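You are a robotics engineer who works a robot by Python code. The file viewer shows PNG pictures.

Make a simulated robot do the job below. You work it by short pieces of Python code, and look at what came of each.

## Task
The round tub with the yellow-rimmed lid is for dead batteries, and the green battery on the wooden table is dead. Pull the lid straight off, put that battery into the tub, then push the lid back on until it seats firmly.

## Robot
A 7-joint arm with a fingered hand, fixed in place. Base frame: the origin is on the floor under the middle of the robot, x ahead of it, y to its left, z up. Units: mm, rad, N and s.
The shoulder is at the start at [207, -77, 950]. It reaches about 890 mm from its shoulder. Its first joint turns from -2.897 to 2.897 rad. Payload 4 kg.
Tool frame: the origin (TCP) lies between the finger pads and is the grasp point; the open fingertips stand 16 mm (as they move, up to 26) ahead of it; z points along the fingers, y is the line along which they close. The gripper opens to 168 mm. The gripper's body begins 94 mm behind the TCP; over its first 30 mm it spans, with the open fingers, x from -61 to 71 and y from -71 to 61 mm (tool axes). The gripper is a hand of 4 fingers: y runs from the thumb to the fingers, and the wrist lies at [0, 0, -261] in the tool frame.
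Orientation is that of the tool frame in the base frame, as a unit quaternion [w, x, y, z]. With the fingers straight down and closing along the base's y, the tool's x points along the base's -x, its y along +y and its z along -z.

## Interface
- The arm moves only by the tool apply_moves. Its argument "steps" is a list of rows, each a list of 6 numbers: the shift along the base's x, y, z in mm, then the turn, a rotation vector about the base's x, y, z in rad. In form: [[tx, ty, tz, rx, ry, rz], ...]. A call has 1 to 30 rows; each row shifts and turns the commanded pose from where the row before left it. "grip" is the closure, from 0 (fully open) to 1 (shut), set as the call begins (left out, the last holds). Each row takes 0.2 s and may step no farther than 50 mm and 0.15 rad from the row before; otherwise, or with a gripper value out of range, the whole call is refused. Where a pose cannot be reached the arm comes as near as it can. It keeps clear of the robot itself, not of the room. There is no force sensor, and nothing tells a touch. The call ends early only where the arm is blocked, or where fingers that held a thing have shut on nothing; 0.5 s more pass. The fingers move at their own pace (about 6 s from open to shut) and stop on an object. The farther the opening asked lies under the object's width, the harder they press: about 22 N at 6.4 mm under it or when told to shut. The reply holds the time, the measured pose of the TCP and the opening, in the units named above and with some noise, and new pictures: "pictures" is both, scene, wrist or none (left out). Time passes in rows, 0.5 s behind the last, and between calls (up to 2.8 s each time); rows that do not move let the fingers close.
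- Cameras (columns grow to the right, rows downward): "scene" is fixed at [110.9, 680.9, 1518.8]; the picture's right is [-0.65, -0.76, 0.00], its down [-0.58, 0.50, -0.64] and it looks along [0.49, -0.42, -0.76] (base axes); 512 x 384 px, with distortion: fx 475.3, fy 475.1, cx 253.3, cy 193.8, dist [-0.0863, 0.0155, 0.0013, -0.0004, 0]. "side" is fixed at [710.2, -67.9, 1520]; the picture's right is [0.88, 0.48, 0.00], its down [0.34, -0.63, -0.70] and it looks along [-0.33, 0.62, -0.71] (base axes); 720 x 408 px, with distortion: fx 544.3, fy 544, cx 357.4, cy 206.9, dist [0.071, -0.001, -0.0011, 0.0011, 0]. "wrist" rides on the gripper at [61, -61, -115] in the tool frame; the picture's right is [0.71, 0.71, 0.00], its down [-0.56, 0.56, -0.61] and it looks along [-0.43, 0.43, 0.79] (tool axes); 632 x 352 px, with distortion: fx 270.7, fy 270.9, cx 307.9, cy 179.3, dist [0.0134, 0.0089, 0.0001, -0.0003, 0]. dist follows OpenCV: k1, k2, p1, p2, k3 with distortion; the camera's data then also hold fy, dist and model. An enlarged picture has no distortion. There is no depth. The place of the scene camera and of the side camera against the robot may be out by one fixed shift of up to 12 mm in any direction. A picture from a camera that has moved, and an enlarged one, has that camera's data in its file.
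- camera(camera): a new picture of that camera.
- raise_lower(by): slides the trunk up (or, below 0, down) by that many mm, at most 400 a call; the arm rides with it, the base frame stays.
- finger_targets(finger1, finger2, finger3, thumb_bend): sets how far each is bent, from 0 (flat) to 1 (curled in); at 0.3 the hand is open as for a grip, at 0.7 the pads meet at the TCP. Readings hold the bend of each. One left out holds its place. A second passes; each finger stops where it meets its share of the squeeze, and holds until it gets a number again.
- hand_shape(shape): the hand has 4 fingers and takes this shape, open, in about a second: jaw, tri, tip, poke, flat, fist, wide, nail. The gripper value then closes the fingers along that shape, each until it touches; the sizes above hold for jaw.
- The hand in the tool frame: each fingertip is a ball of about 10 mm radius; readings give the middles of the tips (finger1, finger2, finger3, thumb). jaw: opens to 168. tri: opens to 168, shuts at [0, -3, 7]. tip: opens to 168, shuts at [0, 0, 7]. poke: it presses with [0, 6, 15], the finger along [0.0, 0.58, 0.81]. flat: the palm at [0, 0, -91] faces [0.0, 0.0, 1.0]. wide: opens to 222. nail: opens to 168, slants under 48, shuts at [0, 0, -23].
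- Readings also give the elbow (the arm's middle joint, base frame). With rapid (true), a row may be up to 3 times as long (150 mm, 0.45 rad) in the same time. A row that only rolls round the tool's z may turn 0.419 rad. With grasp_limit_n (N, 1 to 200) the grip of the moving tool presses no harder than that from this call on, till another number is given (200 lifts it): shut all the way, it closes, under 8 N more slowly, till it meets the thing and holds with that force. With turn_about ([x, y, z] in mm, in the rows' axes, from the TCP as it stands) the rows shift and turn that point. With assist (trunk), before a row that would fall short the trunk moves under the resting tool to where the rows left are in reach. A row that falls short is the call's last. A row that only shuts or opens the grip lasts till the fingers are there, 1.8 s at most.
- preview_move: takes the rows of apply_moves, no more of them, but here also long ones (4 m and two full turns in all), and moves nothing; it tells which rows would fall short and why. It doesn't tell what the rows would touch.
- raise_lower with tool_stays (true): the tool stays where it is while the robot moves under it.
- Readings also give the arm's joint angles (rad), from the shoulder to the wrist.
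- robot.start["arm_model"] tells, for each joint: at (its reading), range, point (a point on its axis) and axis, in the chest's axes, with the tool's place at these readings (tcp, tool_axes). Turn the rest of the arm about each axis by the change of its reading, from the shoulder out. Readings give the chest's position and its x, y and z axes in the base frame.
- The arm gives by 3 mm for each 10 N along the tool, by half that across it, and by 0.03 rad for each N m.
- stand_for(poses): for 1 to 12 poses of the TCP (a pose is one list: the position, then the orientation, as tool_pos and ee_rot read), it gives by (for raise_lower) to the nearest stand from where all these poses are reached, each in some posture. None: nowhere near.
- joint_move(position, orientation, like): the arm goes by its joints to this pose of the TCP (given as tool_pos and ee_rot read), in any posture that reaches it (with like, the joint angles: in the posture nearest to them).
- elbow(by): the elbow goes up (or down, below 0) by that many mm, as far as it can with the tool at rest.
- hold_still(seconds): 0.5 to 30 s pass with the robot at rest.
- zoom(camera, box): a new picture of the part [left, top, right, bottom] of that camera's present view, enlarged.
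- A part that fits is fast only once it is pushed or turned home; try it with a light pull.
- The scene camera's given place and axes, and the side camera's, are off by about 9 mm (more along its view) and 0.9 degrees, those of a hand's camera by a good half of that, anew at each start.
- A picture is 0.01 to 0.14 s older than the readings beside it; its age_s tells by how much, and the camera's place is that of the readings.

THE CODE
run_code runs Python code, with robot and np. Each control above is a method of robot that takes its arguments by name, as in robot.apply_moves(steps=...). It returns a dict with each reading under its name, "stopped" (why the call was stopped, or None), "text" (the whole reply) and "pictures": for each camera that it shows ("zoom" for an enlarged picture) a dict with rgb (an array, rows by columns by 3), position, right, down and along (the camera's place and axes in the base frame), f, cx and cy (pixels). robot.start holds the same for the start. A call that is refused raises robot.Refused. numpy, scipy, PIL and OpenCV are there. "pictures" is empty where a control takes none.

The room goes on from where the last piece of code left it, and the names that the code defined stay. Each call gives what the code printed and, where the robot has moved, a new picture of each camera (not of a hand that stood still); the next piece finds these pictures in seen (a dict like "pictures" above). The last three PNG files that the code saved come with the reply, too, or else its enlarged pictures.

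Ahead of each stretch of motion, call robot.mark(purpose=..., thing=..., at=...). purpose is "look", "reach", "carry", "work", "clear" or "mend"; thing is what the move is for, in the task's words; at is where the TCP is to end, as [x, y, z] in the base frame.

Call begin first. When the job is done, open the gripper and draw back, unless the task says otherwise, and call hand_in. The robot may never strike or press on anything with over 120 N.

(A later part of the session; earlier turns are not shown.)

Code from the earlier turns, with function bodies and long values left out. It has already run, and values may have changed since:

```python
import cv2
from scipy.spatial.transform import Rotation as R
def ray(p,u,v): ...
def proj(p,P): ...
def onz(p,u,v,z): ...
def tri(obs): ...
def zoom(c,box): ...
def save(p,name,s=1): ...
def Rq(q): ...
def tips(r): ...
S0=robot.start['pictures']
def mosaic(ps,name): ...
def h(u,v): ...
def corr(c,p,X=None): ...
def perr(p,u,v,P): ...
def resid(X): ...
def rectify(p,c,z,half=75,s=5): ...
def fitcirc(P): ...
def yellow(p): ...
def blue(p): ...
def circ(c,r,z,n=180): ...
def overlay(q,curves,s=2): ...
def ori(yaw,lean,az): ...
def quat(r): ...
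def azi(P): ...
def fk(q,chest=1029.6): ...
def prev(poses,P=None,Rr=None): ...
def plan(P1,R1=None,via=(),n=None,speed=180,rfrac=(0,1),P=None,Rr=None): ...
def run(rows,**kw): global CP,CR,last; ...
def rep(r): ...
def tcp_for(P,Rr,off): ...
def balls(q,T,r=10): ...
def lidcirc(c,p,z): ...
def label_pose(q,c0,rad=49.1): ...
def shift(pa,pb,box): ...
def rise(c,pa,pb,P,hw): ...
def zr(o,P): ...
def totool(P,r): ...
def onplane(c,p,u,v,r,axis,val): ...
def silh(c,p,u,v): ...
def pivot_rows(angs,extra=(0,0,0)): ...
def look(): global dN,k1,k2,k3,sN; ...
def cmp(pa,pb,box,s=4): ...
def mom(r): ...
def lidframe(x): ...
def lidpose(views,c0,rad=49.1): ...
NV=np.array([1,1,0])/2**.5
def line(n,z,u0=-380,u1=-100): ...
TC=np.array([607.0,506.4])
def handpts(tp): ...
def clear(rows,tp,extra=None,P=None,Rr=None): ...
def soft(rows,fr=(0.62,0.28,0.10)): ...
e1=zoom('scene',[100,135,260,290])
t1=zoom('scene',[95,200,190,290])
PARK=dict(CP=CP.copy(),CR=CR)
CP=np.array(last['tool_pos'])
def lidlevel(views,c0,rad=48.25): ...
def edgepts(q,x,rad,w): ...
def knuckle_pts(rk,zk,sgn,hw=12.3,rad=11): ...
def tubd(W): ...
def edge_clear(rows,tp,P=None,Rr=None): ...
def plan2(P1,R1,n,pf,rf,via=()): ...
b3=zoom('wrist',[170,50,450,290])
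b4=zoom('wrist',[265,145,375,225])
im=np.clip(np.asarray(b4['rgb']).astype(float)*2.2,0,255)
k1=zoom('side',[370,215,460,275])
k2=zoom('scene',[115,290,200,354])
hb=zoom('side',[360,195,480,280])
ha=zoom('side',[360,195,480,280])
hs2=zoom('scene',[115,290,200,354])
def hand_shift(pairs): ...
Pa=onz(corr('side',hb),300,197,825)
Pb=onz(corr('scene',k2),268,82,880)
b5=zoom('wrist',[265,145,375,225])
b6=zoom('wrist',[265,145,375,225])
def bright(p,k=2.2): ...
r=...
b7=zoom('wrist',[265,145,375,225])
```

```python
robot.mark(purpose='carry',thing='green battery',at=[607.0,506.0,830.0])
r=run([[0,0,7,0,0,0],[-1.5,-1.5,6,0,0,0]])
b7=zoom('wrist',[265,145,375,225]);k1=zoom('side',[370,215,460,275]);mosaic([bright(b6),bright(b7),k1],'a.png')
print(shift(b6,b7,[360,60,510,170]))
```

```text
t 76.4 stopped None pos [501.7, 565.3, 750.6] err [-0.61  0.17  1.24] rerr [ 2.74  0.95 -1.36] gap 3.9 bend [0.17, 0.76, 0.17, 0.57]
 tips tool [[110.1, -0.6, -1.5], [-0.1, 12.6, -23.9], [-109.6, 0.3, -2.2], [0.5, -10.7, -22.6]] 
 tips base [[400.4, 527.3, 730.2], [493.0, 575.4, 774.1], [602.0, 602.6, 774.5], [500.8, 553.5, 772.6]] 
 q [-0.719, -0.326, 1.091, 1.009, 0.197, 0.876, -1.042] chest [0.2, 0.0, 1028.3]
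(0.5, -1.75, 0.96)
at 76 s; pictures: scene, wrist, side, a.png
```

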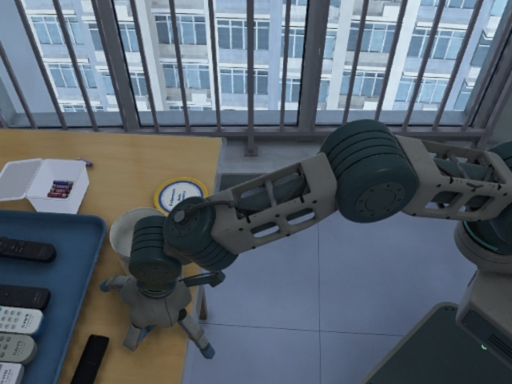

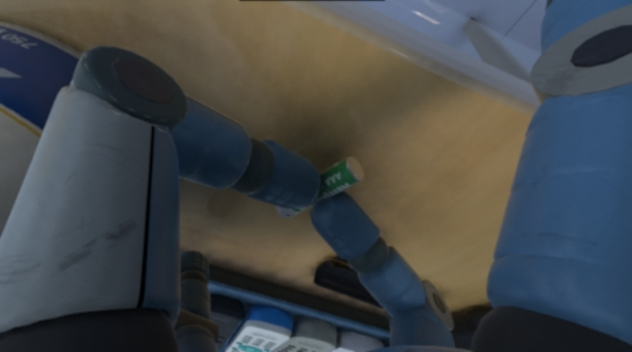

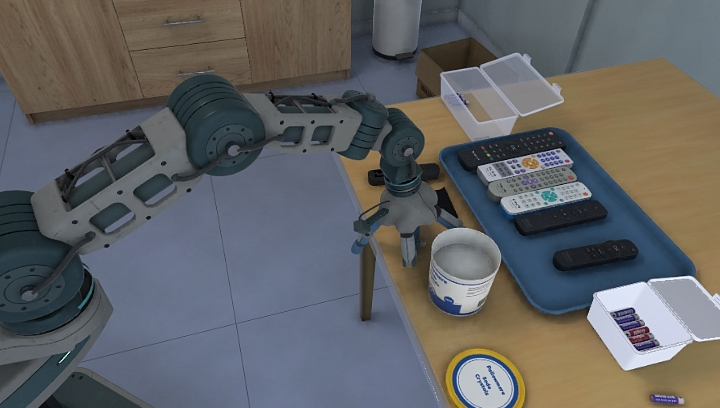

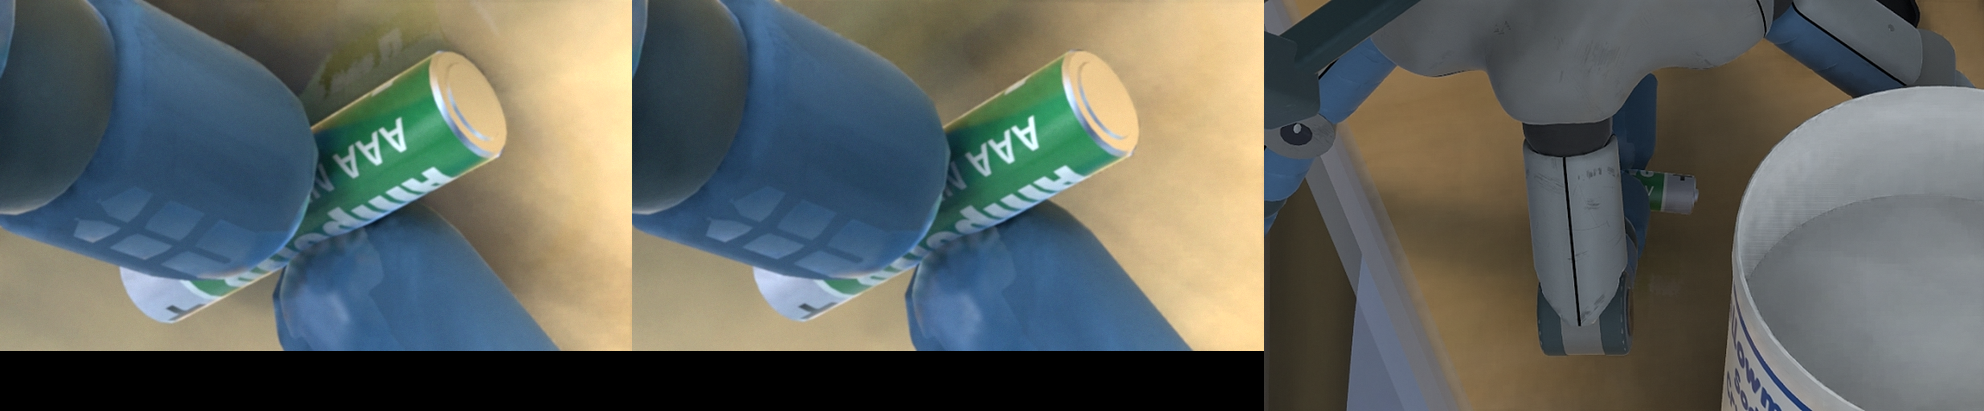

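```python
AZ=azi(TC);RT=ori(AZ-0.1,0.23,AZ-0.1)
tp14=[[110,0,-2],[0,16.5,-23],[-110,0,-2],[0,-16.5,-23]]
for z in (848,852,856): print(z,clear([[0]*6],tp14,P=tcp_for([*TC,z],RT,[0,0,-23.2]),Rr=RT))
DT=tcp_for([TC[0]+3,TC[1]+3,854.0],RT,[0,0,-23.2])
ex=np.array([[x,0,-17.5-0.2*x,6] for x in np.linspace(-20,20,5)])
rows=plan(DT,RT,via=[CP+[-4,-2,110],CP+[-8,0,160],DT+[-10,5,70],DT+[0,0,45]],speed=110,rfrac=(0.35,0.9))
c=clear(rows,last['fingertips'],ex);ec=edge_clear(rows,last['fingertips']);print(len(rows),c,ec,(CP+np.cumsum(np.array(rows)[:,:3],0))[:,2].max())
tx=robot.preview_move(steps=rows)['text'];print(tx)
assert min(c[:-2])>=10 and min(c)>=2 and 'every row' in tx
robot.mark(purpose='carry',thing='green battery',at=[float(v) for v in DT.round(1)])
r=run(soft(rows,(0.7,0.3)))
k1=zoom('side',[400,200,540,320]);k2=zoom('scene',[80,190,200,290]);mosaic([k1,k2],'a.png')
```

```text
848 [-5]
852 [-2]
856 [2]
16 [18, 21, 22, 22, 21, 23, 28, 37, 37, 38, 37, 35, 30, 20, 9, 0] [7, 11, 16, 27, 43, 60, 78, 92, 100, 102, 99, 91, 80, 66, 54, 45] 887.3815101412481
every row is in reach
fingertips at the last pose, as now bent (base frame): [[528.0, 448.0, 809.0], [603.0, 519.0, 854.0], [700.0, 577.0, 859.0], [617.0, 501.0, 854.0]]
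Traceback (most recent call last):
  File "code59", line 10, in <module>
    assert min(c[:-2])>=10 and min(c)>=2 and 'every row' in tx
           ^^^^^^^^^^^^^^^^^^^^^^^^^^^^^^^^^^^^^^^^^^^^^^^^^^^
AssertionError
at 76 s; pictures: scene, wrist, side
```

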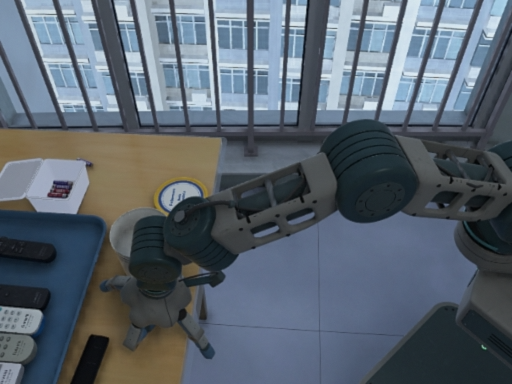

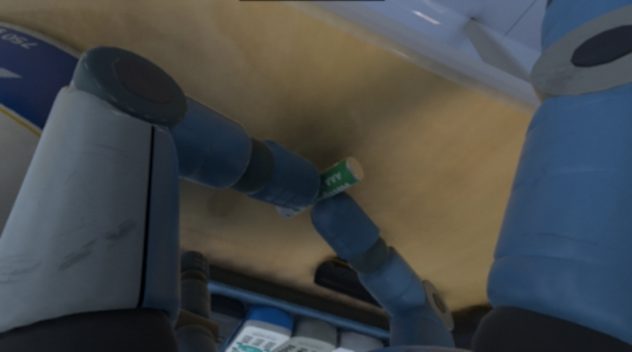

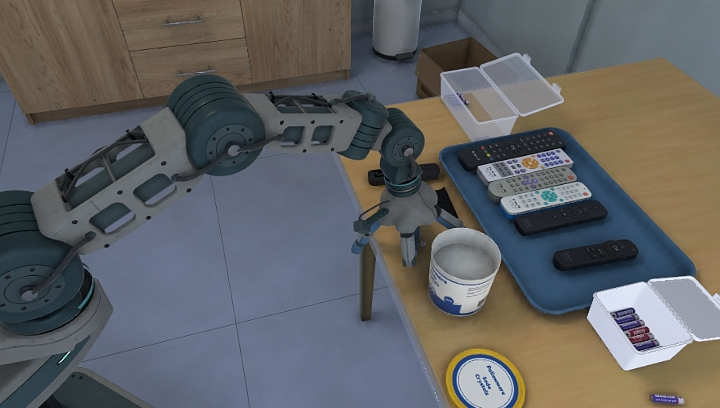

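```python
DT=tcp_for([TC[0]+2,TC[1]+2,857.0],RT,[0,0,-23.2])
rows=plan(DT,RT,via=[CP+[-4,-2,110],CP+[-8,0,150],DT+[-10,5,62],DT+[0,0,40]],speed=110,rfrac=(0.35,0.9))
c=clear(rows,last['fingertips'],ex);print(c)
assert min(c[:-2])>=10 and min(c)>=2
robot.mark(purpose='carry',thing='green battery',at=[float(v) for v in DT.round(1)])
r=run(soft(rows,(0.7,0.3)))
if not r['stopped']:
    wv=robot.camera(camera='wrist')['pictures']['wrist']
    robot.mark(purpose='clear',thing='green battery',at=[float(v) for v in (DT+[0,0,24]).round(1)])
    r=run([[0]*6,[0]*6,[0,0,1,0,0,0],[0,0,3,0,0,0],[0,0,8,0,0,0],[0,0,12,0,0,0]],grip=0.86)
    k1=zoom('side',[400,200,540,320]);k2=zoom('scene',[80,190,200,290]);mosaic([k1,k2,wv],'a.png')
```

```text
[18, 21, 22, 22, 21, 22, 27, 34, 33, 33, 33, 32, 31, 22, 12, 3]
t 80.2 stopped None pos [614.2, 512.1, 835.8] err [0.98 0.51 1.39] rerr [-1.87  3.17 -1.42] gap 3.9 bend [0.17, 0.76, 0.17, 0.57]
 tips tool [[110.1, -0.6, -1.5], [-0.1, 12.6, -23.9], [-109.6, 0.3, -2.2], [0.5, -10.7, -22.6]] 
 tips base [[528.6, 446.9, 812.6], [602.4, 519.0, 859.1], [698.9, 576.3, 862.5], [616.2, 500.2, 857.7]] 
 q [-0.616, -0.19, 1.051, 0.782, 0.072, 1.082, -1.477] chest [0.3, 0.1, 1028.3]
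t 82.6 stopped None pos [613.4, 511.9, 859.1] err [0.18 0.31 0.69] rerr [0.43 1.84 0.61] gap 23.4 bend [0.05, 0.72, 0.05, 0.49]
 tips tool [[124.2, -0.2, -13.2], [-0.6, 22.2, -23.1], [-124.5, -0.4, -11.9], [0.5, -20.6, -23.4]] 
 tips base [[514.6, 437.0, 843.8], [596.3, 526.8, 881.8], [708.2, 583.0, 898.9], [621.2, 491.9, 881.7]] 
 q [-0.623, -0.182, 1.023, 0.749, 0.08, 1.143, -1.489] chest [0.2, 0.1, 1028.3]
at 83 s; pictures: scene, wrist, side, a.png
```

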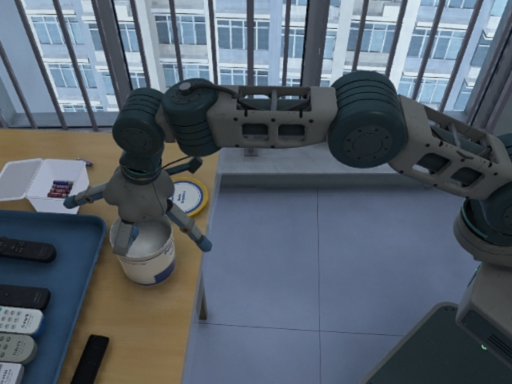

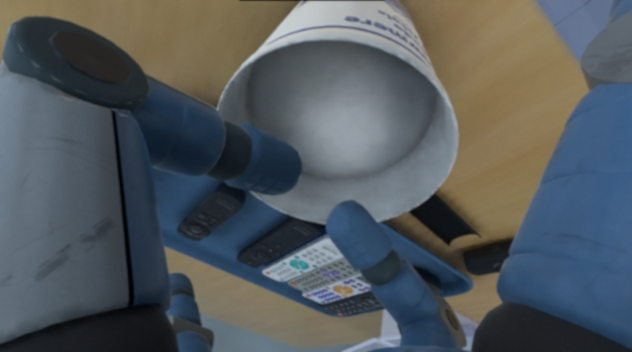

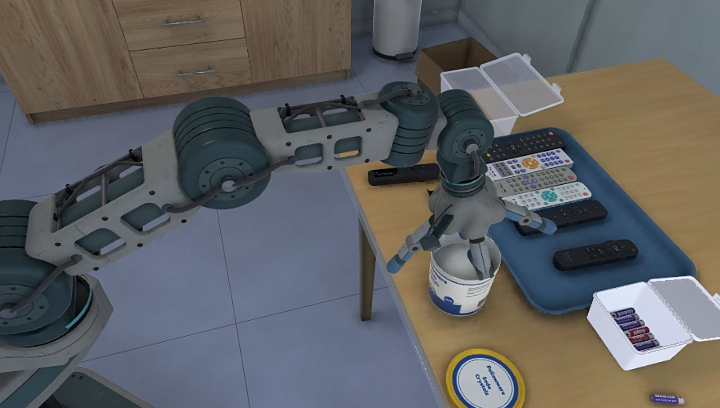

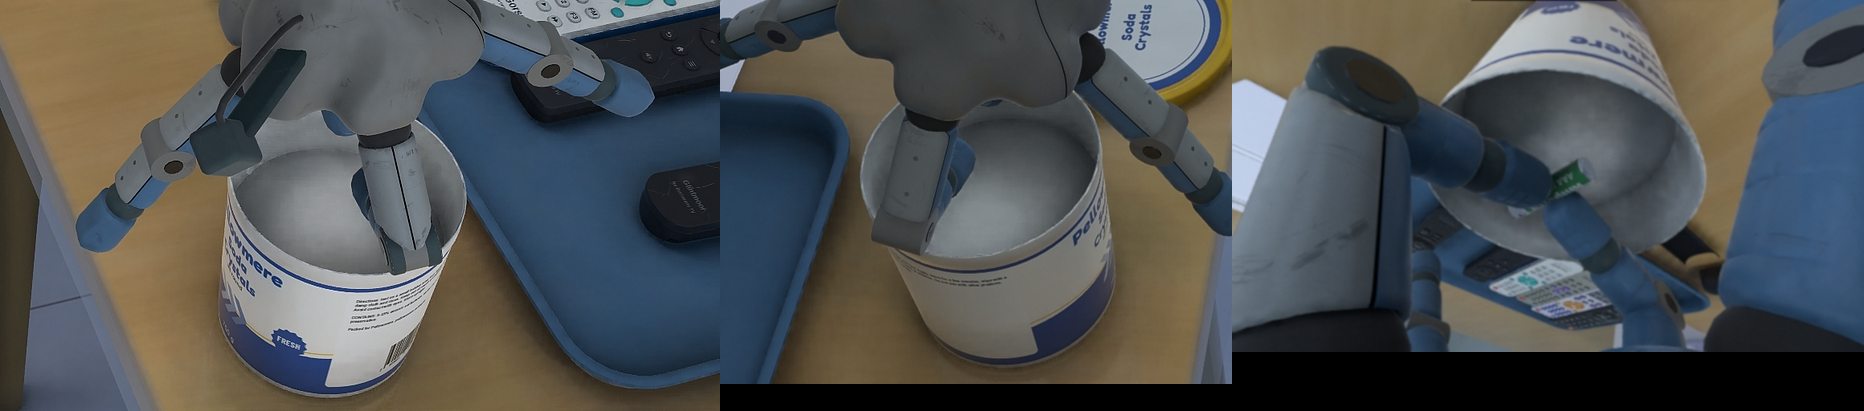

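```python
k3=zoom('wrist',[200,15,480,235]);save(bright(k3,1.6),'a.png',2)
def green(p):
    hsv=cv2.cvtColor(np.asarray(p['rgb']),cv2.COLOR_RGB2HSV);m=((hsv[...,0]>50)&(hsv[...,0]<82)&(hsv[...,1]>90)&(hsv[...,2]>35)).astype(np.uint8)
    n,l,st,ce=cv2.connectedComponentsWithStats(m);return [(ce[i].round().tolist(),int(st[i,4])) for i in range(1,n) if st[i,4]>=3]
for c in ('scene','side','wrist'): print(c,'start',green(S0[c]),'now',green(seen[c]))
mosaic([rectify(corr('wrist',k3),TC,821,60,4),rectify(corr('side',k1),TC,821,60,4),rectify(corr('scene',k2),TC,821,60,4)],'b.png')
```

```text
scene start [([157.0, 322.0], 29), ([483.0, 348.0], 7)] now [([484.0, 348.0], 6)]
side start [([409.0, 242.0], 26)] now []
wrist start [] now []
at 83 s; pictures: a.png, b.png
```

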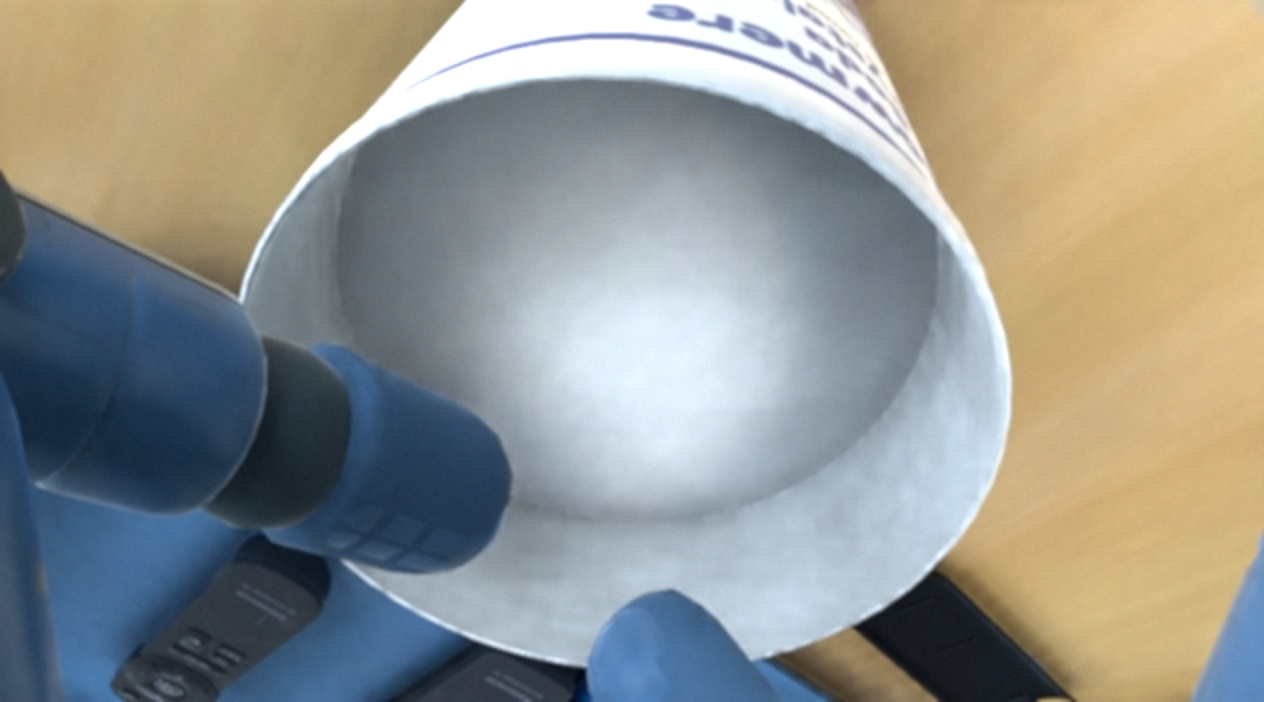

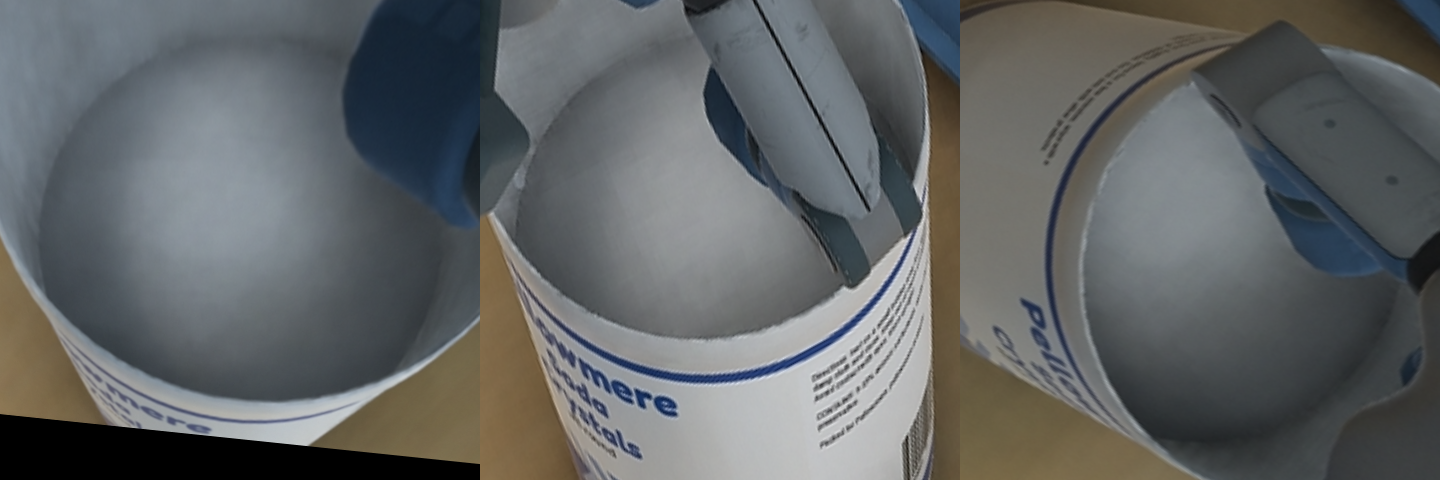

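```python
GL=PARK['CP']+[-0.86,0.67,0];GL[2]=768.2;RLID=PARK['CR']
M1=CP+[14,-20,26]
rowsA=plan(M1,via=[CP+[0,0,14]],n=3)
tpo=[[124,0,-13],[0,94,7],[-124,0,-13],[0,-94,7]];tpm=[[124,0,-13],[0,60,0],[-124,0,-13],[0,-60,0]];tpl=[[124,0,-13],[0,72,7],[-124,0,-13],[0,-72,7]]
rowsB=plan(GL+[0,0,14],RLID,via=[M1+(GL-M1)*[.5,.5,0]+[0,0,12],[GL[0]+3,GL[1]-3,M1[2]+15],[GL[0]+3,GL[1]-3,M1[2]-20],GL+[0,0,55]],P=M1,speed=130,rfrac=(0,0.6))
print(clear(rowsA,last['fingertips']),clear([[0]*6],tpm,P=M1),clear([[0]*6]+rowsB,tpo,P=M1),clear(rowsB,tpl,P=M1))
tx=robot.preview_move(steps=rowsA+rowsB)['text'];print(tx)
assert 'every row' in tx and min(clear([[0]*6]+rowsB,tpo,P=M1))>6
robot.mark(purpose='reach',thing='yellow-rimmed lid',at=[float(v) for v in GL.round(1)])
r=run(rowsA)
r=robot.hand_shape(shape='tip')
r=run(rowsB,grip=0.25)
e1=zoom('scene',[140,165,230,232]);t1=zoom('scene',[95,200,190,290]);wv=robot.camera(camera='wrist')['pictures']['wrist']
print(lidpose([('wrist',wv)],[702.5,366.3,758.2],48.25),tips(last)[[1,3]].mean(0))
mosaic([overlay(corr('scene',e1),[balls(corr('scene',e1),tips(last))],1),overlay(corr('scene',t1),[circ(TC,54.3,857.5)],1)],'a.png')
```

```text
[28, 34, 37] [21] [14, 11, 11, 19, 34, 30, 11, 1, 5, 14, 17, 18, 18] [11, 20, 35, 33, 17, 11, 14, 26, 32, 29, 29, 30]
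every row is in reach
fingertips at the last pose, as now bent (base frame): [[612.0, 281.0, 770.0], [685.0, 378.0, 806.0], [791.0, 445.0, 820.0], [714.0, 346.0, 805.0]]
Traceback (most recent call last):
  File "code62", line 9, in <module>
    assert 'every row' in tx and min(clear([[0]*6]+rowsB,tpo,P=M1))>6
           ^^^^^^^^^^^^^^^^^^^^^^^^^^^^^^^^^^^^^^^^^^^^^^^^^^^^^^^^^^
AssertionError
at 83 s; pictures: scene, wrist, side
```

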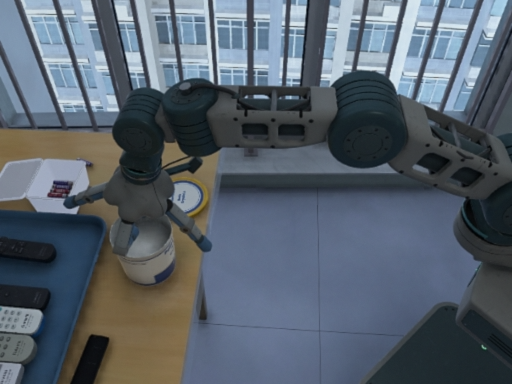

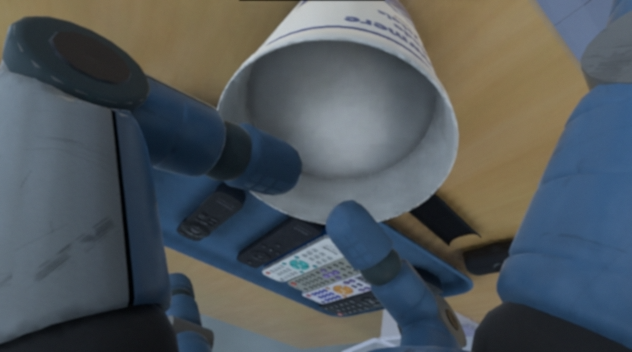

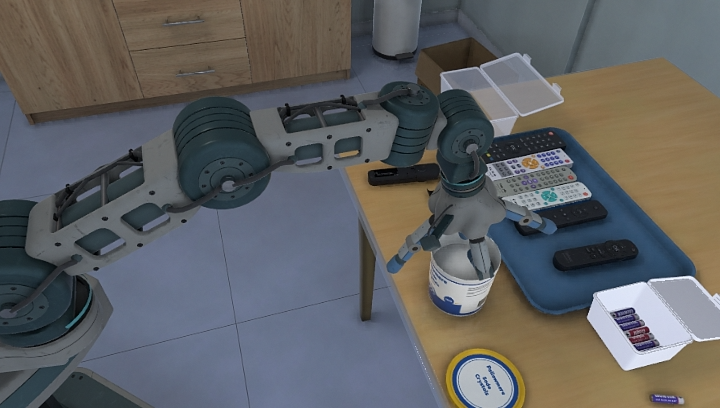

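```python
rowsB=plan(GL+[0,0,14],RLID,via=[M1+(GL-M1)*[.55,.55,0]+[0,0,18],[GL[0]+6,GL[1]-6,M1[2]+32],[GL[0]+4,GL[1]-4,M1[2]-10],GL+[0,0,55]],P=M1,speed=130,rfrac=(0,0.6))
print(clear([[0]*6]+rowsB,tpo,P=M1),clear(rowsB,tpl,P=M1))
assert min(clear([[0]*6]+rowsB,tpo,P=M1))>6
robot.mark(purpose='reach',thing='yellow-rimmed lid',at=[float(v) for v in GL.round(1)])
r=run(rowsA)
r=robot.hand_shape(shape='tip')
r=run(rowsB,grip=0.25)
e1=zoom('scene',[140,165,230,232]);t1=zoom('scene',[95,200,190,290]);wv=robot.camera(camera='wrist')['pictures']['wrist']
print(lidpose([('wrist',wv)],[702.5,366.3,758.2],48.25),tips(last)[[1,3]].mean(0))
mosaic([overlay(corr('scene',e1),[balls(corr('scene',e1),tips(last))],1),overlay(corr('scene',t1),[circ(TC,54.3,857.5)],1)],'a.png')
```

```text
[14, 12, 12, 19, 34, 40, 24, 13, 9, 12, 16, 17, 18, 18] [11, 20, 34, 40, 27, 21, 21, 26, 33, 33, 29, 29, 30]
t 83.7 stopped None pos [627.2, 491.8, 886.2] err [-0.02  0.21  1.79] rerr [2.31 2.47 0.83] gap 23.4 bend [0.05, 0.72, 0.05, 0.49]
 tips tool [[124.2, -0.2, -13.2], [-0.6, 22.2, -23.1], [-124.5, -0.4, -11.9], [0.5, -20.6, -23.4]] 
 tips base [[528.4, 416.9, 870.8], [610.1, 506.6, 908.9], [722.0, 562.9, 926.1], [635.0, 471.8, 908.8]] 
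 q [-0.602, -0.162, 0.981, 0.731, 0.066, 1.203, -1.517] chest [0.3, 0.1, 1028.3]
t 87.6 stopped None pos [704.8, 365.9, 782.7] err [1.26 1.32 0.5 ] rerr [-0.17  0.57 -0.81] gap 127.0 bend [0.04, 0.4, 0.04, 0.4]
 tips tool [[124.2, -0.2, -13.2], [0.2, 72.5, 6.4], [-124.4, -0.3, -12.8], [0.1, -71.2, 6.6]] 
 tips base [[613.6, 281.5, 770.1], [656.4, 419.9, 776.8], [792.6, 446.4, 820.7], [754.0, 314.5, 775.8]] 
 q [-0.393, -0.122, 1.08, 0.913, -0.087, 0.946, -1.723] chest [0.3, 0.0, 1028.3]
(array([703.55, 367.01, 755.98,   1.03,   0.95]), 180, 0.04) [705.21 367.21 776.31]
at 88 s; pictures: scene, wrist, side, a.png
```

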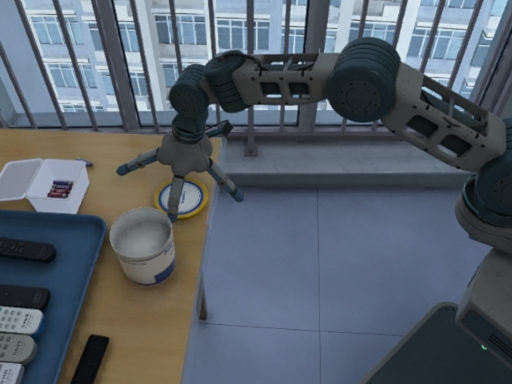

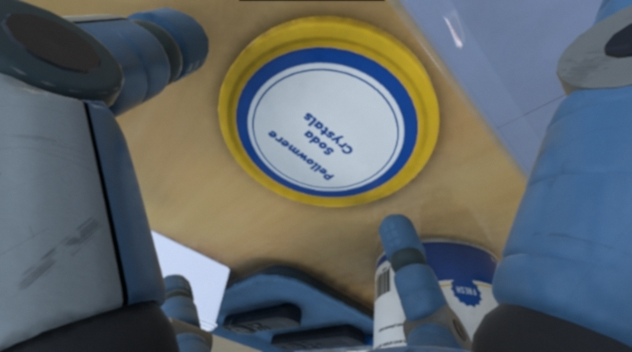

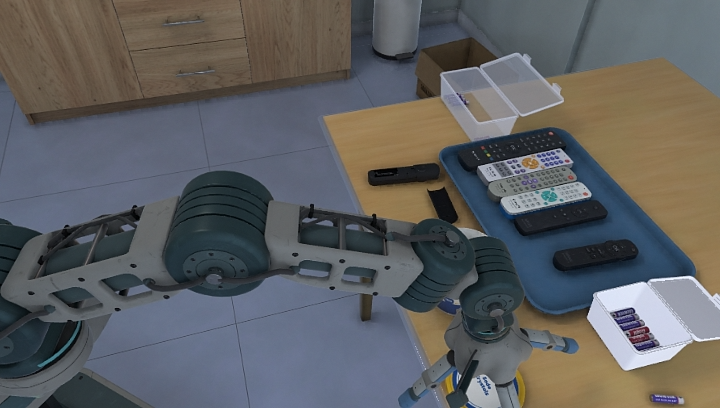

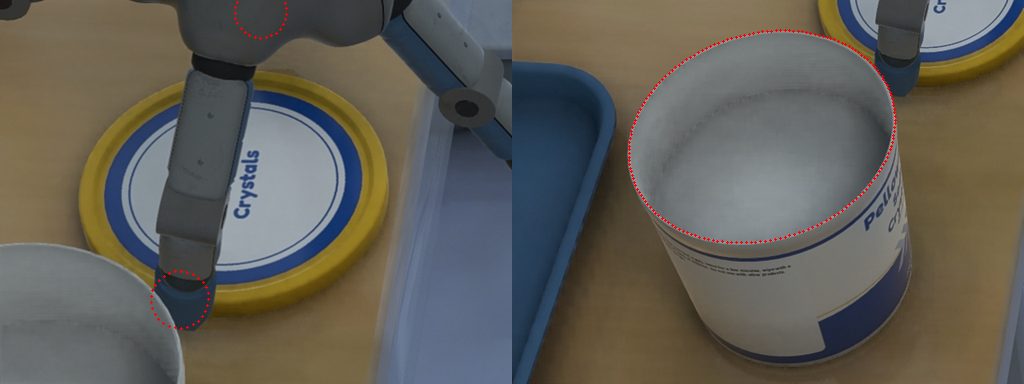

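```python
r=run([[-1.0,-0.4,-5.5,0,0,0],[-0.8,-0.4,-5.5,0,0,0],[0,0,-2.6,0,0,0],[0,0,-0.9,0,0,0]])
r=run([[0]*6]*5,grip=0.45,grasp_limit_n=5)
w8=robot.camera(camera='wrist')['pictures']['wrist'];print(totool(lidpose([('wrist',w8)],[702.5,366.3,758.2],48.25)[0][:3],last))
if r['finger_gap']>100:
    robot.mark(purpose='carry',thing='yellow-rimmed lid',at=[606.0,505.5,869.0])
    r=run([[0,0,6,0,0,0],[0,0,7,0,0,0]])
    w9=robot.camera(camera='wrist')['pictures']['wrist'];lp=lidpose([('wrist',w9)],[702.5,366.3,768],48.25);print(lp,totool(lp[0][:3],last))
a=zoom('wrist',[150,10,290,120]);b=zoom('wrist',[330,180,470,260]);mosaic([a,b],'c.png')
```

```text
t 88.5 stopped None pos [702.7, 366.1, 769.1] err [0.96 2.32 1.4 ] rerr [-0.17  0.57 -0.81] gap 127.0 bend [0.04, 0.4, 0.04, 0.4]
 tips tool [[124.2, -0.2, -13.2], [0.2, 72.5, 6.4], [-124.4, -0.3, -12.8], [0.1, -71.2, 6.6]] 
 tips base [[611.5, 281.7, 756.5], [654.3, 420.1, 763.2], [790.5, 446.6, 807.1], [751.9, 314.7, 762.2]] 
 q [-0.391, -0.127, 1.093, 0.934, -0.084, 0.911, -1.726] chest [0.3, 0.0, 1028.3]
t 90.3 stopped None pos [702.9, 365.9, 769.4] err [1.16 2.12 1.7 ] rerr [ 0.67 -1.01 -3.47] gap 110.8 bend [0.2, 0.44, 0.22, 0.44]
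 tips tool [[105.0, 0.3, 1.6], [-0.3, 65.1, 7.8], [-104.4, -0.3, 1.1], [0.1, -64.9, 7.2]] 
 tips base [[627.2, 296.9, 746.1], [660.2, 415.1, 762.1], [778.5, 434.9, 789.9], [747.8, 319.1, 762.0]] 
 q [-0.391, -0.127, 1.093, 0.934, -0.084, 0.911, -1.726] chest [0.2, -0.1, 1028.3]
[ 1.27 -1.22 13.73]
t 91.2 stopped stopped in row 2: the held thing left the tool; the commanded pose is now the measured one pos [702.1, 365.4, 780.5] err [ 0.36  1.62 -0.2 ] rerr [ 0.67 -1.01 -3.47] gap 91.4 bend [0.18, 0.49, 0.17, 0.48]
 tips tool [[108.8, -0.1, -0.6], [0.3, 53.5, 6.2], [-109.9, 0.6, -1.7], [-0.3, -56.2, 6.9]] 
 tips base [[623.6, 293.3, 758.6], [666.6, 405.5, 774.6], [780.7, 438.3, 804.9], [741.4, 325.2, 773.5]] 
 q [-0.389, -0.129, 1.066, 0.942, -0.086, 0.929, -1.724] chest [0.3, 0.0, 1028.3]
(array([701.76, 368.03, 756.96,   0.73,  -0.14]), 176, 0.04) [ 3.37  2.05 23.36]
at 91 s; pictures: scene, wrist, side, c.png
```

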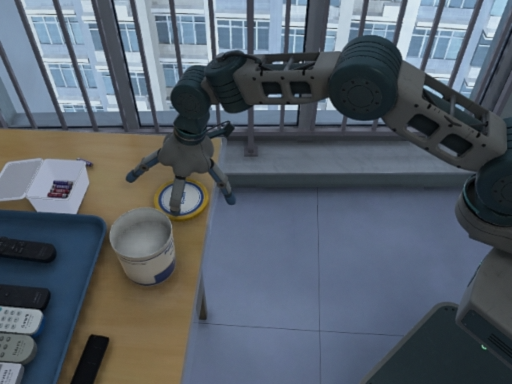

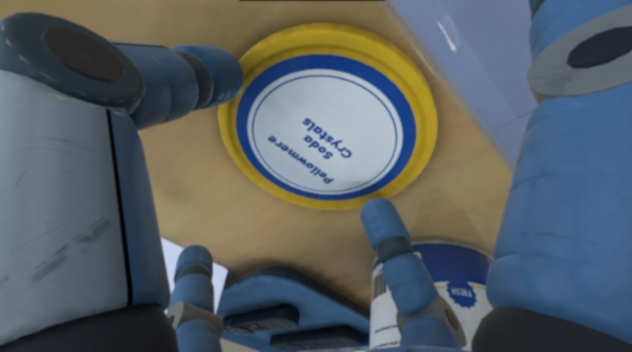

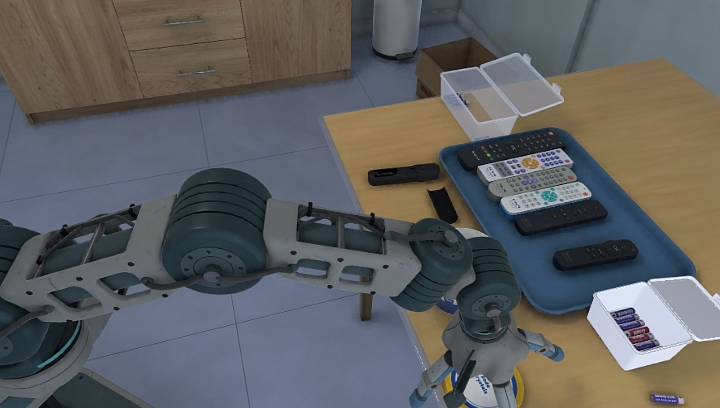

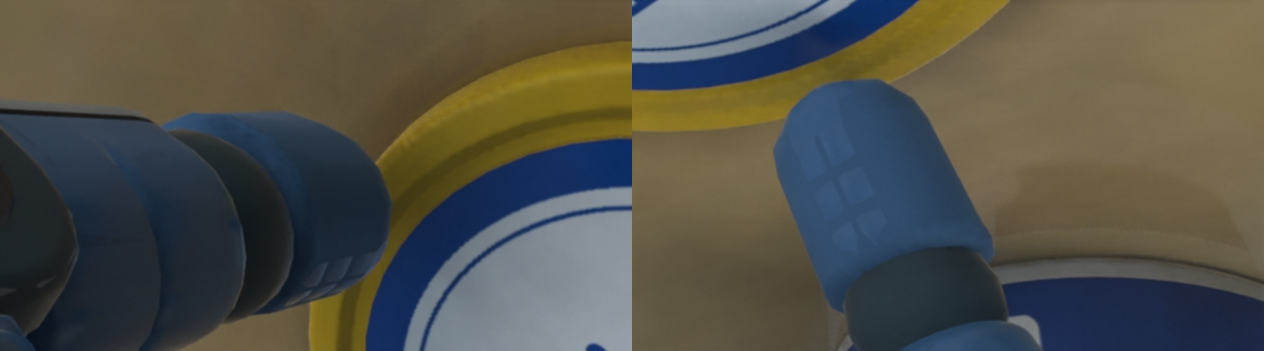

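```python
CP=np.array(last['tool_pos']);CR=Rq(last['ee_rot'])
e1=zoom('scene',[140,165,230,232]);e2=zoom('side',[430,335,545,408])
def lidxy(c,p,x0,z):
    q=corr(c,p);P=np.array([onz(q,u,v,z) for u,v in edgepts(q,np.r_[x0,z,0,0],48.25,6)]);return fitcirc(P),len(P)
print(lidlevel([('scene',e1),('side',e2)],[702,366,758]),lidxy('scene',e1,[702,366],758.2))
LP=lidxy('scene',e1,[702,366],758.2)[0][0]
DK=np.radians(42);RK=ori(DK-np.pi/4,0.10,DK);FK=np.array([np.cos(DK),np.sin(DK),0])
KOFF=np.array([-46.6,46.6,7.0])
GK=tcp_for([*LP,759.8],RK,KOFF);HK=GK+[0,0,30]
rows=plan(HK,RK,via=[CP+[0,0,14],HK+[0,0,8]],n=9)
tpk=[[93.5,0,7],[0,102,3],[-102,0,3],[0,-93.5,7]]
print(GK,GK+RK.apply(tpk),(GK+RK.apply(tpk))@NV,clear(rows,last['fingertips']),clear([[0]*6,[0,0,-30,0,0,0]],tpk,P=HK,Rr=RK),edge_clear(rows,last['fingertips']))
P=CP.copy();Rr=CR
for r_ in rows:
    P=P+r_[:3];Rr=R.from_rotvec(r_[3:])*Rr;W=P+Rr.apply(last['fingertips']);print(W[:,2].round(),(W@NV).round())
print(robot.preview_move(steps=rows+[[0,0,-30,0,0,0]])['text'])
```

```text
(array([700.2 , 367.85, 758.39]), [151, 43], 0.1) ((array([700.39, 367.8 ]), np.float64(48.269008484171835), np.float64(0.04254205721214443)), 151)
[651.14 323.46 760.19] [[558.54 329.04 746.62]
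 [656.44 425.28 764.4 ]
 [752.96 318.08 764.4 ]
 [647.02 230.77 746.62]] [627.61 764.89 757.34 620.69] [31, 31, 31, 32, 34, 38, 42, 46, 50] [33, 34] [23, 30, 37, 44, 47, 46, 43, 41, 37]
[764. 779. 808. 777.] [646. 759. 860. 749.]
[768. 783. 811. 780.] [641. 757. 852. 738.]
[773. 787. 812. 782.] [635. 753. 842. 724.]
[776. 789. 812. 783.] [629. 749. 829. 709.]
[780. 791. 811. 784.] [624. 744. 814. 693.]
[782. 792. 809. 784.] [620. 740. 798. 678.]
[784. 791. 806. 783.] [617. 735. 783. 665.]
[785. 790. 804. 782.] [616. 731. 771. 654.]
[783. 788. 800. 779.] [617. 729. 763. 648.]
every row is in reach
fingertips at the last pose, as now bent (base frame): [[541.0, 328.0, 755.0], [654.0, 376.0, 759.0], [760.0, 316.0, 770.0], [649.0, 267.0, 750.0]]
at 91 s; pictures: scene, wrist, side, 317_zoom.png, 318_zoom.png
```

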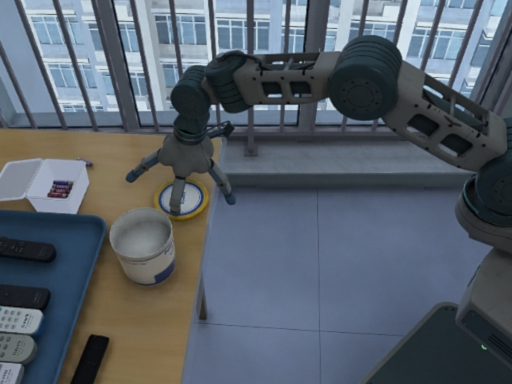

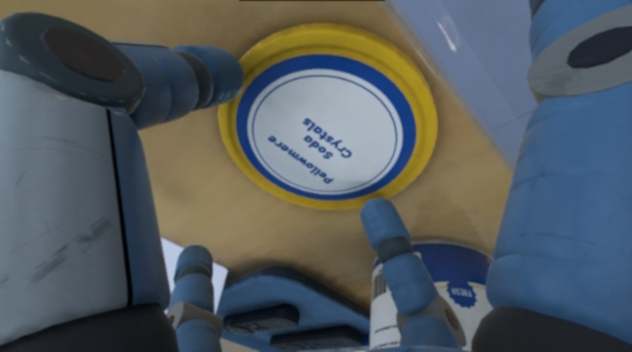

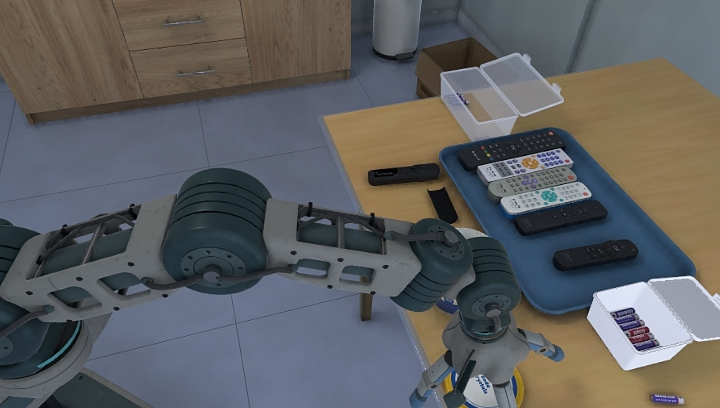

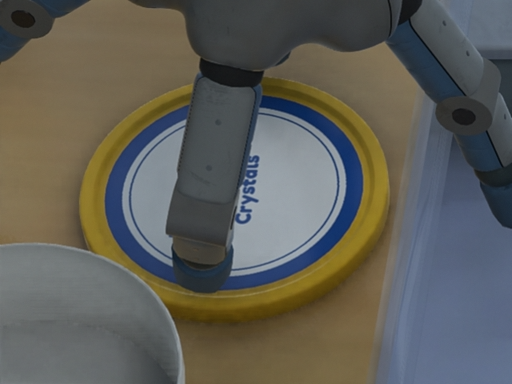

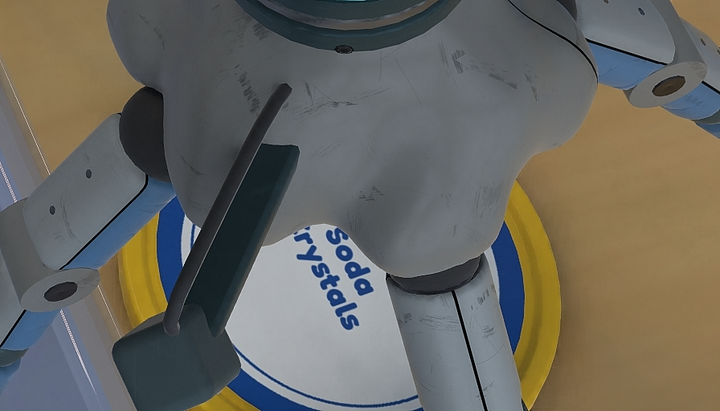

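```python
HK=GK+[0,0,22]
robot.mark(purpose='mend',thing='yellow-rimmed lid',at=[float(v) for v in GK.round(1)])
r=run(plan(HK,RK,via=[CP+[0,0,14],HK+[0,0,12]],n=9))
r=robot.hand_shape(shape='jaw');rep(r)
r=last=robot.finger_targets(finger2=0.245,finger3=0.245);rep(r)
T=tips(r);print(np.linalg.norm(T[1]-T[2]),T[1:3].mean(0))
e1=zoom('scene',[140,150,250,232]);e2=zoom('side',[420,320,560,408])
mosaic([overlay(corr('scene',e1),[balls(corr('scene',e1),T)],1),overlay(corr('side',e2),[balls(corr('side',e2),T)],1)],'a.png')
wv=robot.camera(camera='wrist')['pictures']['wrist'];print(lidpose([('wrist',wv)],[*LP,758.2],48.25))
```

```text
t 93.4 stopped None pos [652.4, 321.3, 782.4] err [ 1.26 -2.16  0.21] rerr [ 1.3   0.5  -1.67] gap 92.3 bend [0.04, 0.48, 0.05, 0.48]
 tips tool [[123.8, -0.3, -13.1], [0.2, 55.9, 7.0], [-123.8, 0.1, -12.0], [-0.3, -56.2, 6.9]] 
 tips base [[528.1, 327.1, 786.7], [655.6, 377.5, 779.4], [774.8, 313.6, 803.0], [650.3, 265.8, 771.5]] 
 q [-0.426, -0.077, 0.874, 1.283, -0.037, 0.888, -0.983] chest [0.2, 0.1, 1028.3]
t 94.3 stopped None pos [652.6, 321.3, 782.6] err [ 1.46 -2.16  0.41] rerr [3.2  2.31 2.47] gap 167.4 bend [0.29, 0.31, 0.29, 0.3]
 tips tool [[95.0, -0.5, 6.1], [-0.1, 92.5, 7.8], [-94.7, 0.0, 6.1], [0.1, -93.1, 5.9]] 
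 tips base [[558.4, 326.2, 770.0], [657.6, 414.0, 781.7], [747.4, 316.8, 783.0], [648.5, 229.0, 769.9]] 
 q [-0.426, -0.077, 0.874, 1.281, -0.037, 0.888, -0.984] chest [0.3, 0.0, 1028.3]
t 95.4 stopped None pos [652.6, 321.3, 782.6] err [ 1.46 -2.16  0.41] rerr [3.2  2.31 2.47] gap 117.4 bend [0.3, 0.24, 0.25, 0.3]
 tips tool [[94.1, -0.6, 6.6], [-0.3, 101.0, 3.0], [-102.1, 0.0, 3.0], [0.1, -93.1, 5.9]] 
 tips base [[559.3, 326.1, 769.6], [657.9, 422.1, 787.1], [754.5, 316.2, 786.6], [648.5, 229.0, 769.9]] 
 q [-0.426, -0.077, 0.874, 1.281, -0.037, 0.888, -0.984] chest [0.3, 0.0, 1028.3]
143.40237097063627 [706.22 369.13 786.82]
(array([700.1 , 367.12, 756.4 ,   2.15,   0.18]), 141, 0.05)
at 95 s; pictures: scene, wrist, side, a.png
```

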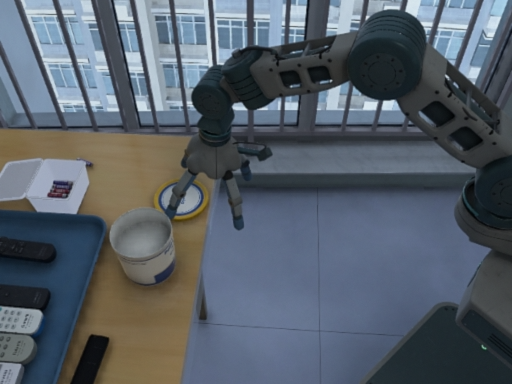

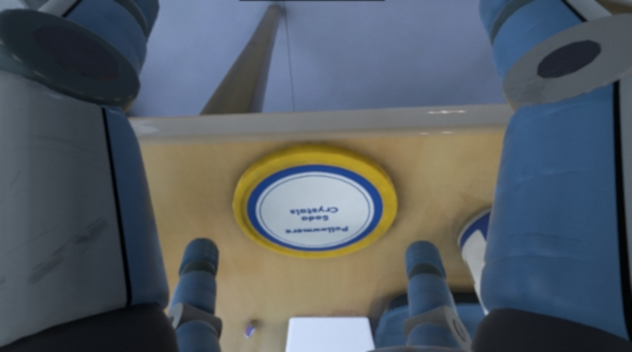

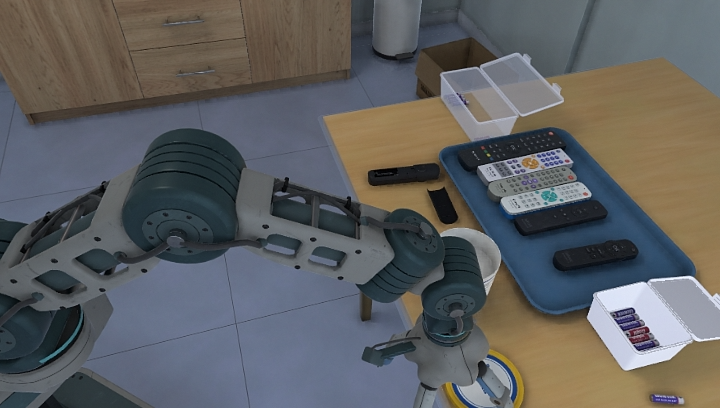

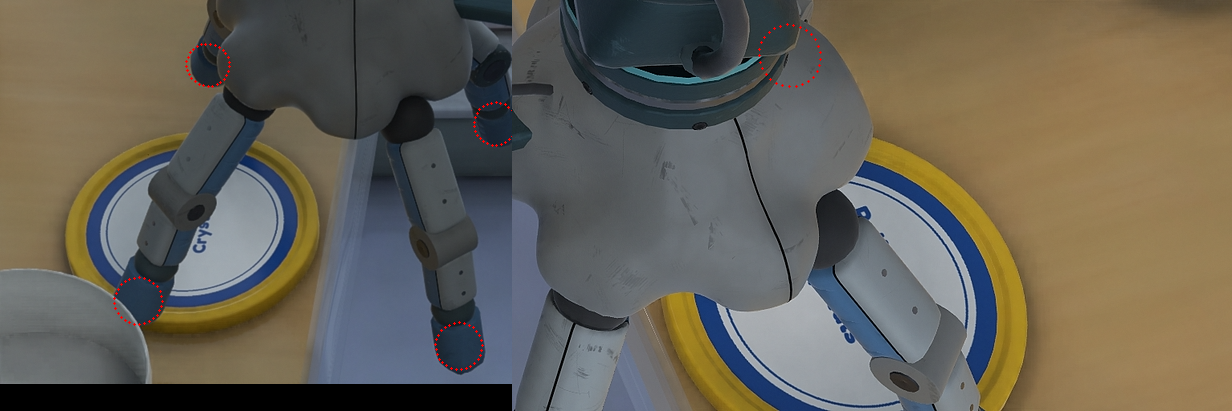

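```python
UK=np.array([-np.sin(DK),np.cos(DK),0])
G=CP+UK*2.3+FK*1.2+[0,0,-23.2]
robot.mark(purpose='reach',thing='yellow-rimmed lid',at=[float(v) for v in G.round(1)])
r=run(soft(plan(G,n=3),(0.7,0.3)))
r=last=robot.finger_targets(finger2=0.345,finger3=0.345);rep(r)
def kstate(z=758.2,c=None):
    global wv
    T=tips(last);wv=robot.camera(camera='wrist')['pictures']['wrist'];m=T[1:3].mean(0)
    lp=lidpose([('wrist',wv)],m+[0,0,-3] if c is None else c,48.25)
    print('span',np.linalg.norm(T[1]-T[2]).round(1),'mid',m,'lid',lp,'lid-mid f,u,z',np.array([(lp[0][:3]-m)@v for v in (FK,UK,[0,0,1])]),'tool',totool(lp[0][:3],last));return lp[0]
kstate()
a=zoom('wrist',[160,130,470,300]);save(bright(a,1.5),'a.png',2)
```

```text
t 96.6 stopped None pos [650.6, 325.5, 759.3] err [ 0.1  -0.47  0.31] rerr [3.2  2.31 2.47] gap 117.4 bend [0.3, 0.24, 0.24, 0.3]
 tips tool [[94.1, -0.6, 6.6], [-0.3, 101.0, 3.0], [-102.1, 0.0, 3.0], [0.1, -93.1, 5.9]] 
 tips base [[557.3, 330.3, 746.3], [655.9, 426.3, 763.8], [752.5, 320.4, 763.3], [646.5, 233.2, 746.6]] 
 q [-0.428, -0.08, 0.923, 1.278, -0.035, 0.843, -0.983] chest [0.3, 0.0, 1028.3]
t 97.9 stopped None pos [650.6, 325.4, 759.4] err [ 0.1  -0.57  0.41] rerr [3.2  2.31 2.47] gap 117.4 bend [0.3, 0.25, 0.27, 0.3]
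 tips tool [[94.1, -0.6, 6.6], [0.5, 99.9, 4.4], [-98.8, 0.2, 3.4], [0.1, -93.1, 5.9]] 
 tips base [[557.3, 330.2, 746.4], [655.2, 425.3, 762.3], [749.3, 320.7, 762.8], [646.5, 233.1, 746.7]] 
 q [-0.428, -0.08, 0.923, 1.279, -0.035, 0.843, -0.983] chest [0.3, 0.0, 1028.3]
span 140.7 mid [702.22 372.95 762.55] lid (array([699.04, 367.87, 757.8 ,   1.26,   0.63]), 136, 0.05) lid-mid f,u,z [-5.76 -1.65 -4.76] tool [-45.93  44.49   8.05]
at 98 s; pictures: scene, wrist, side, a.png
```

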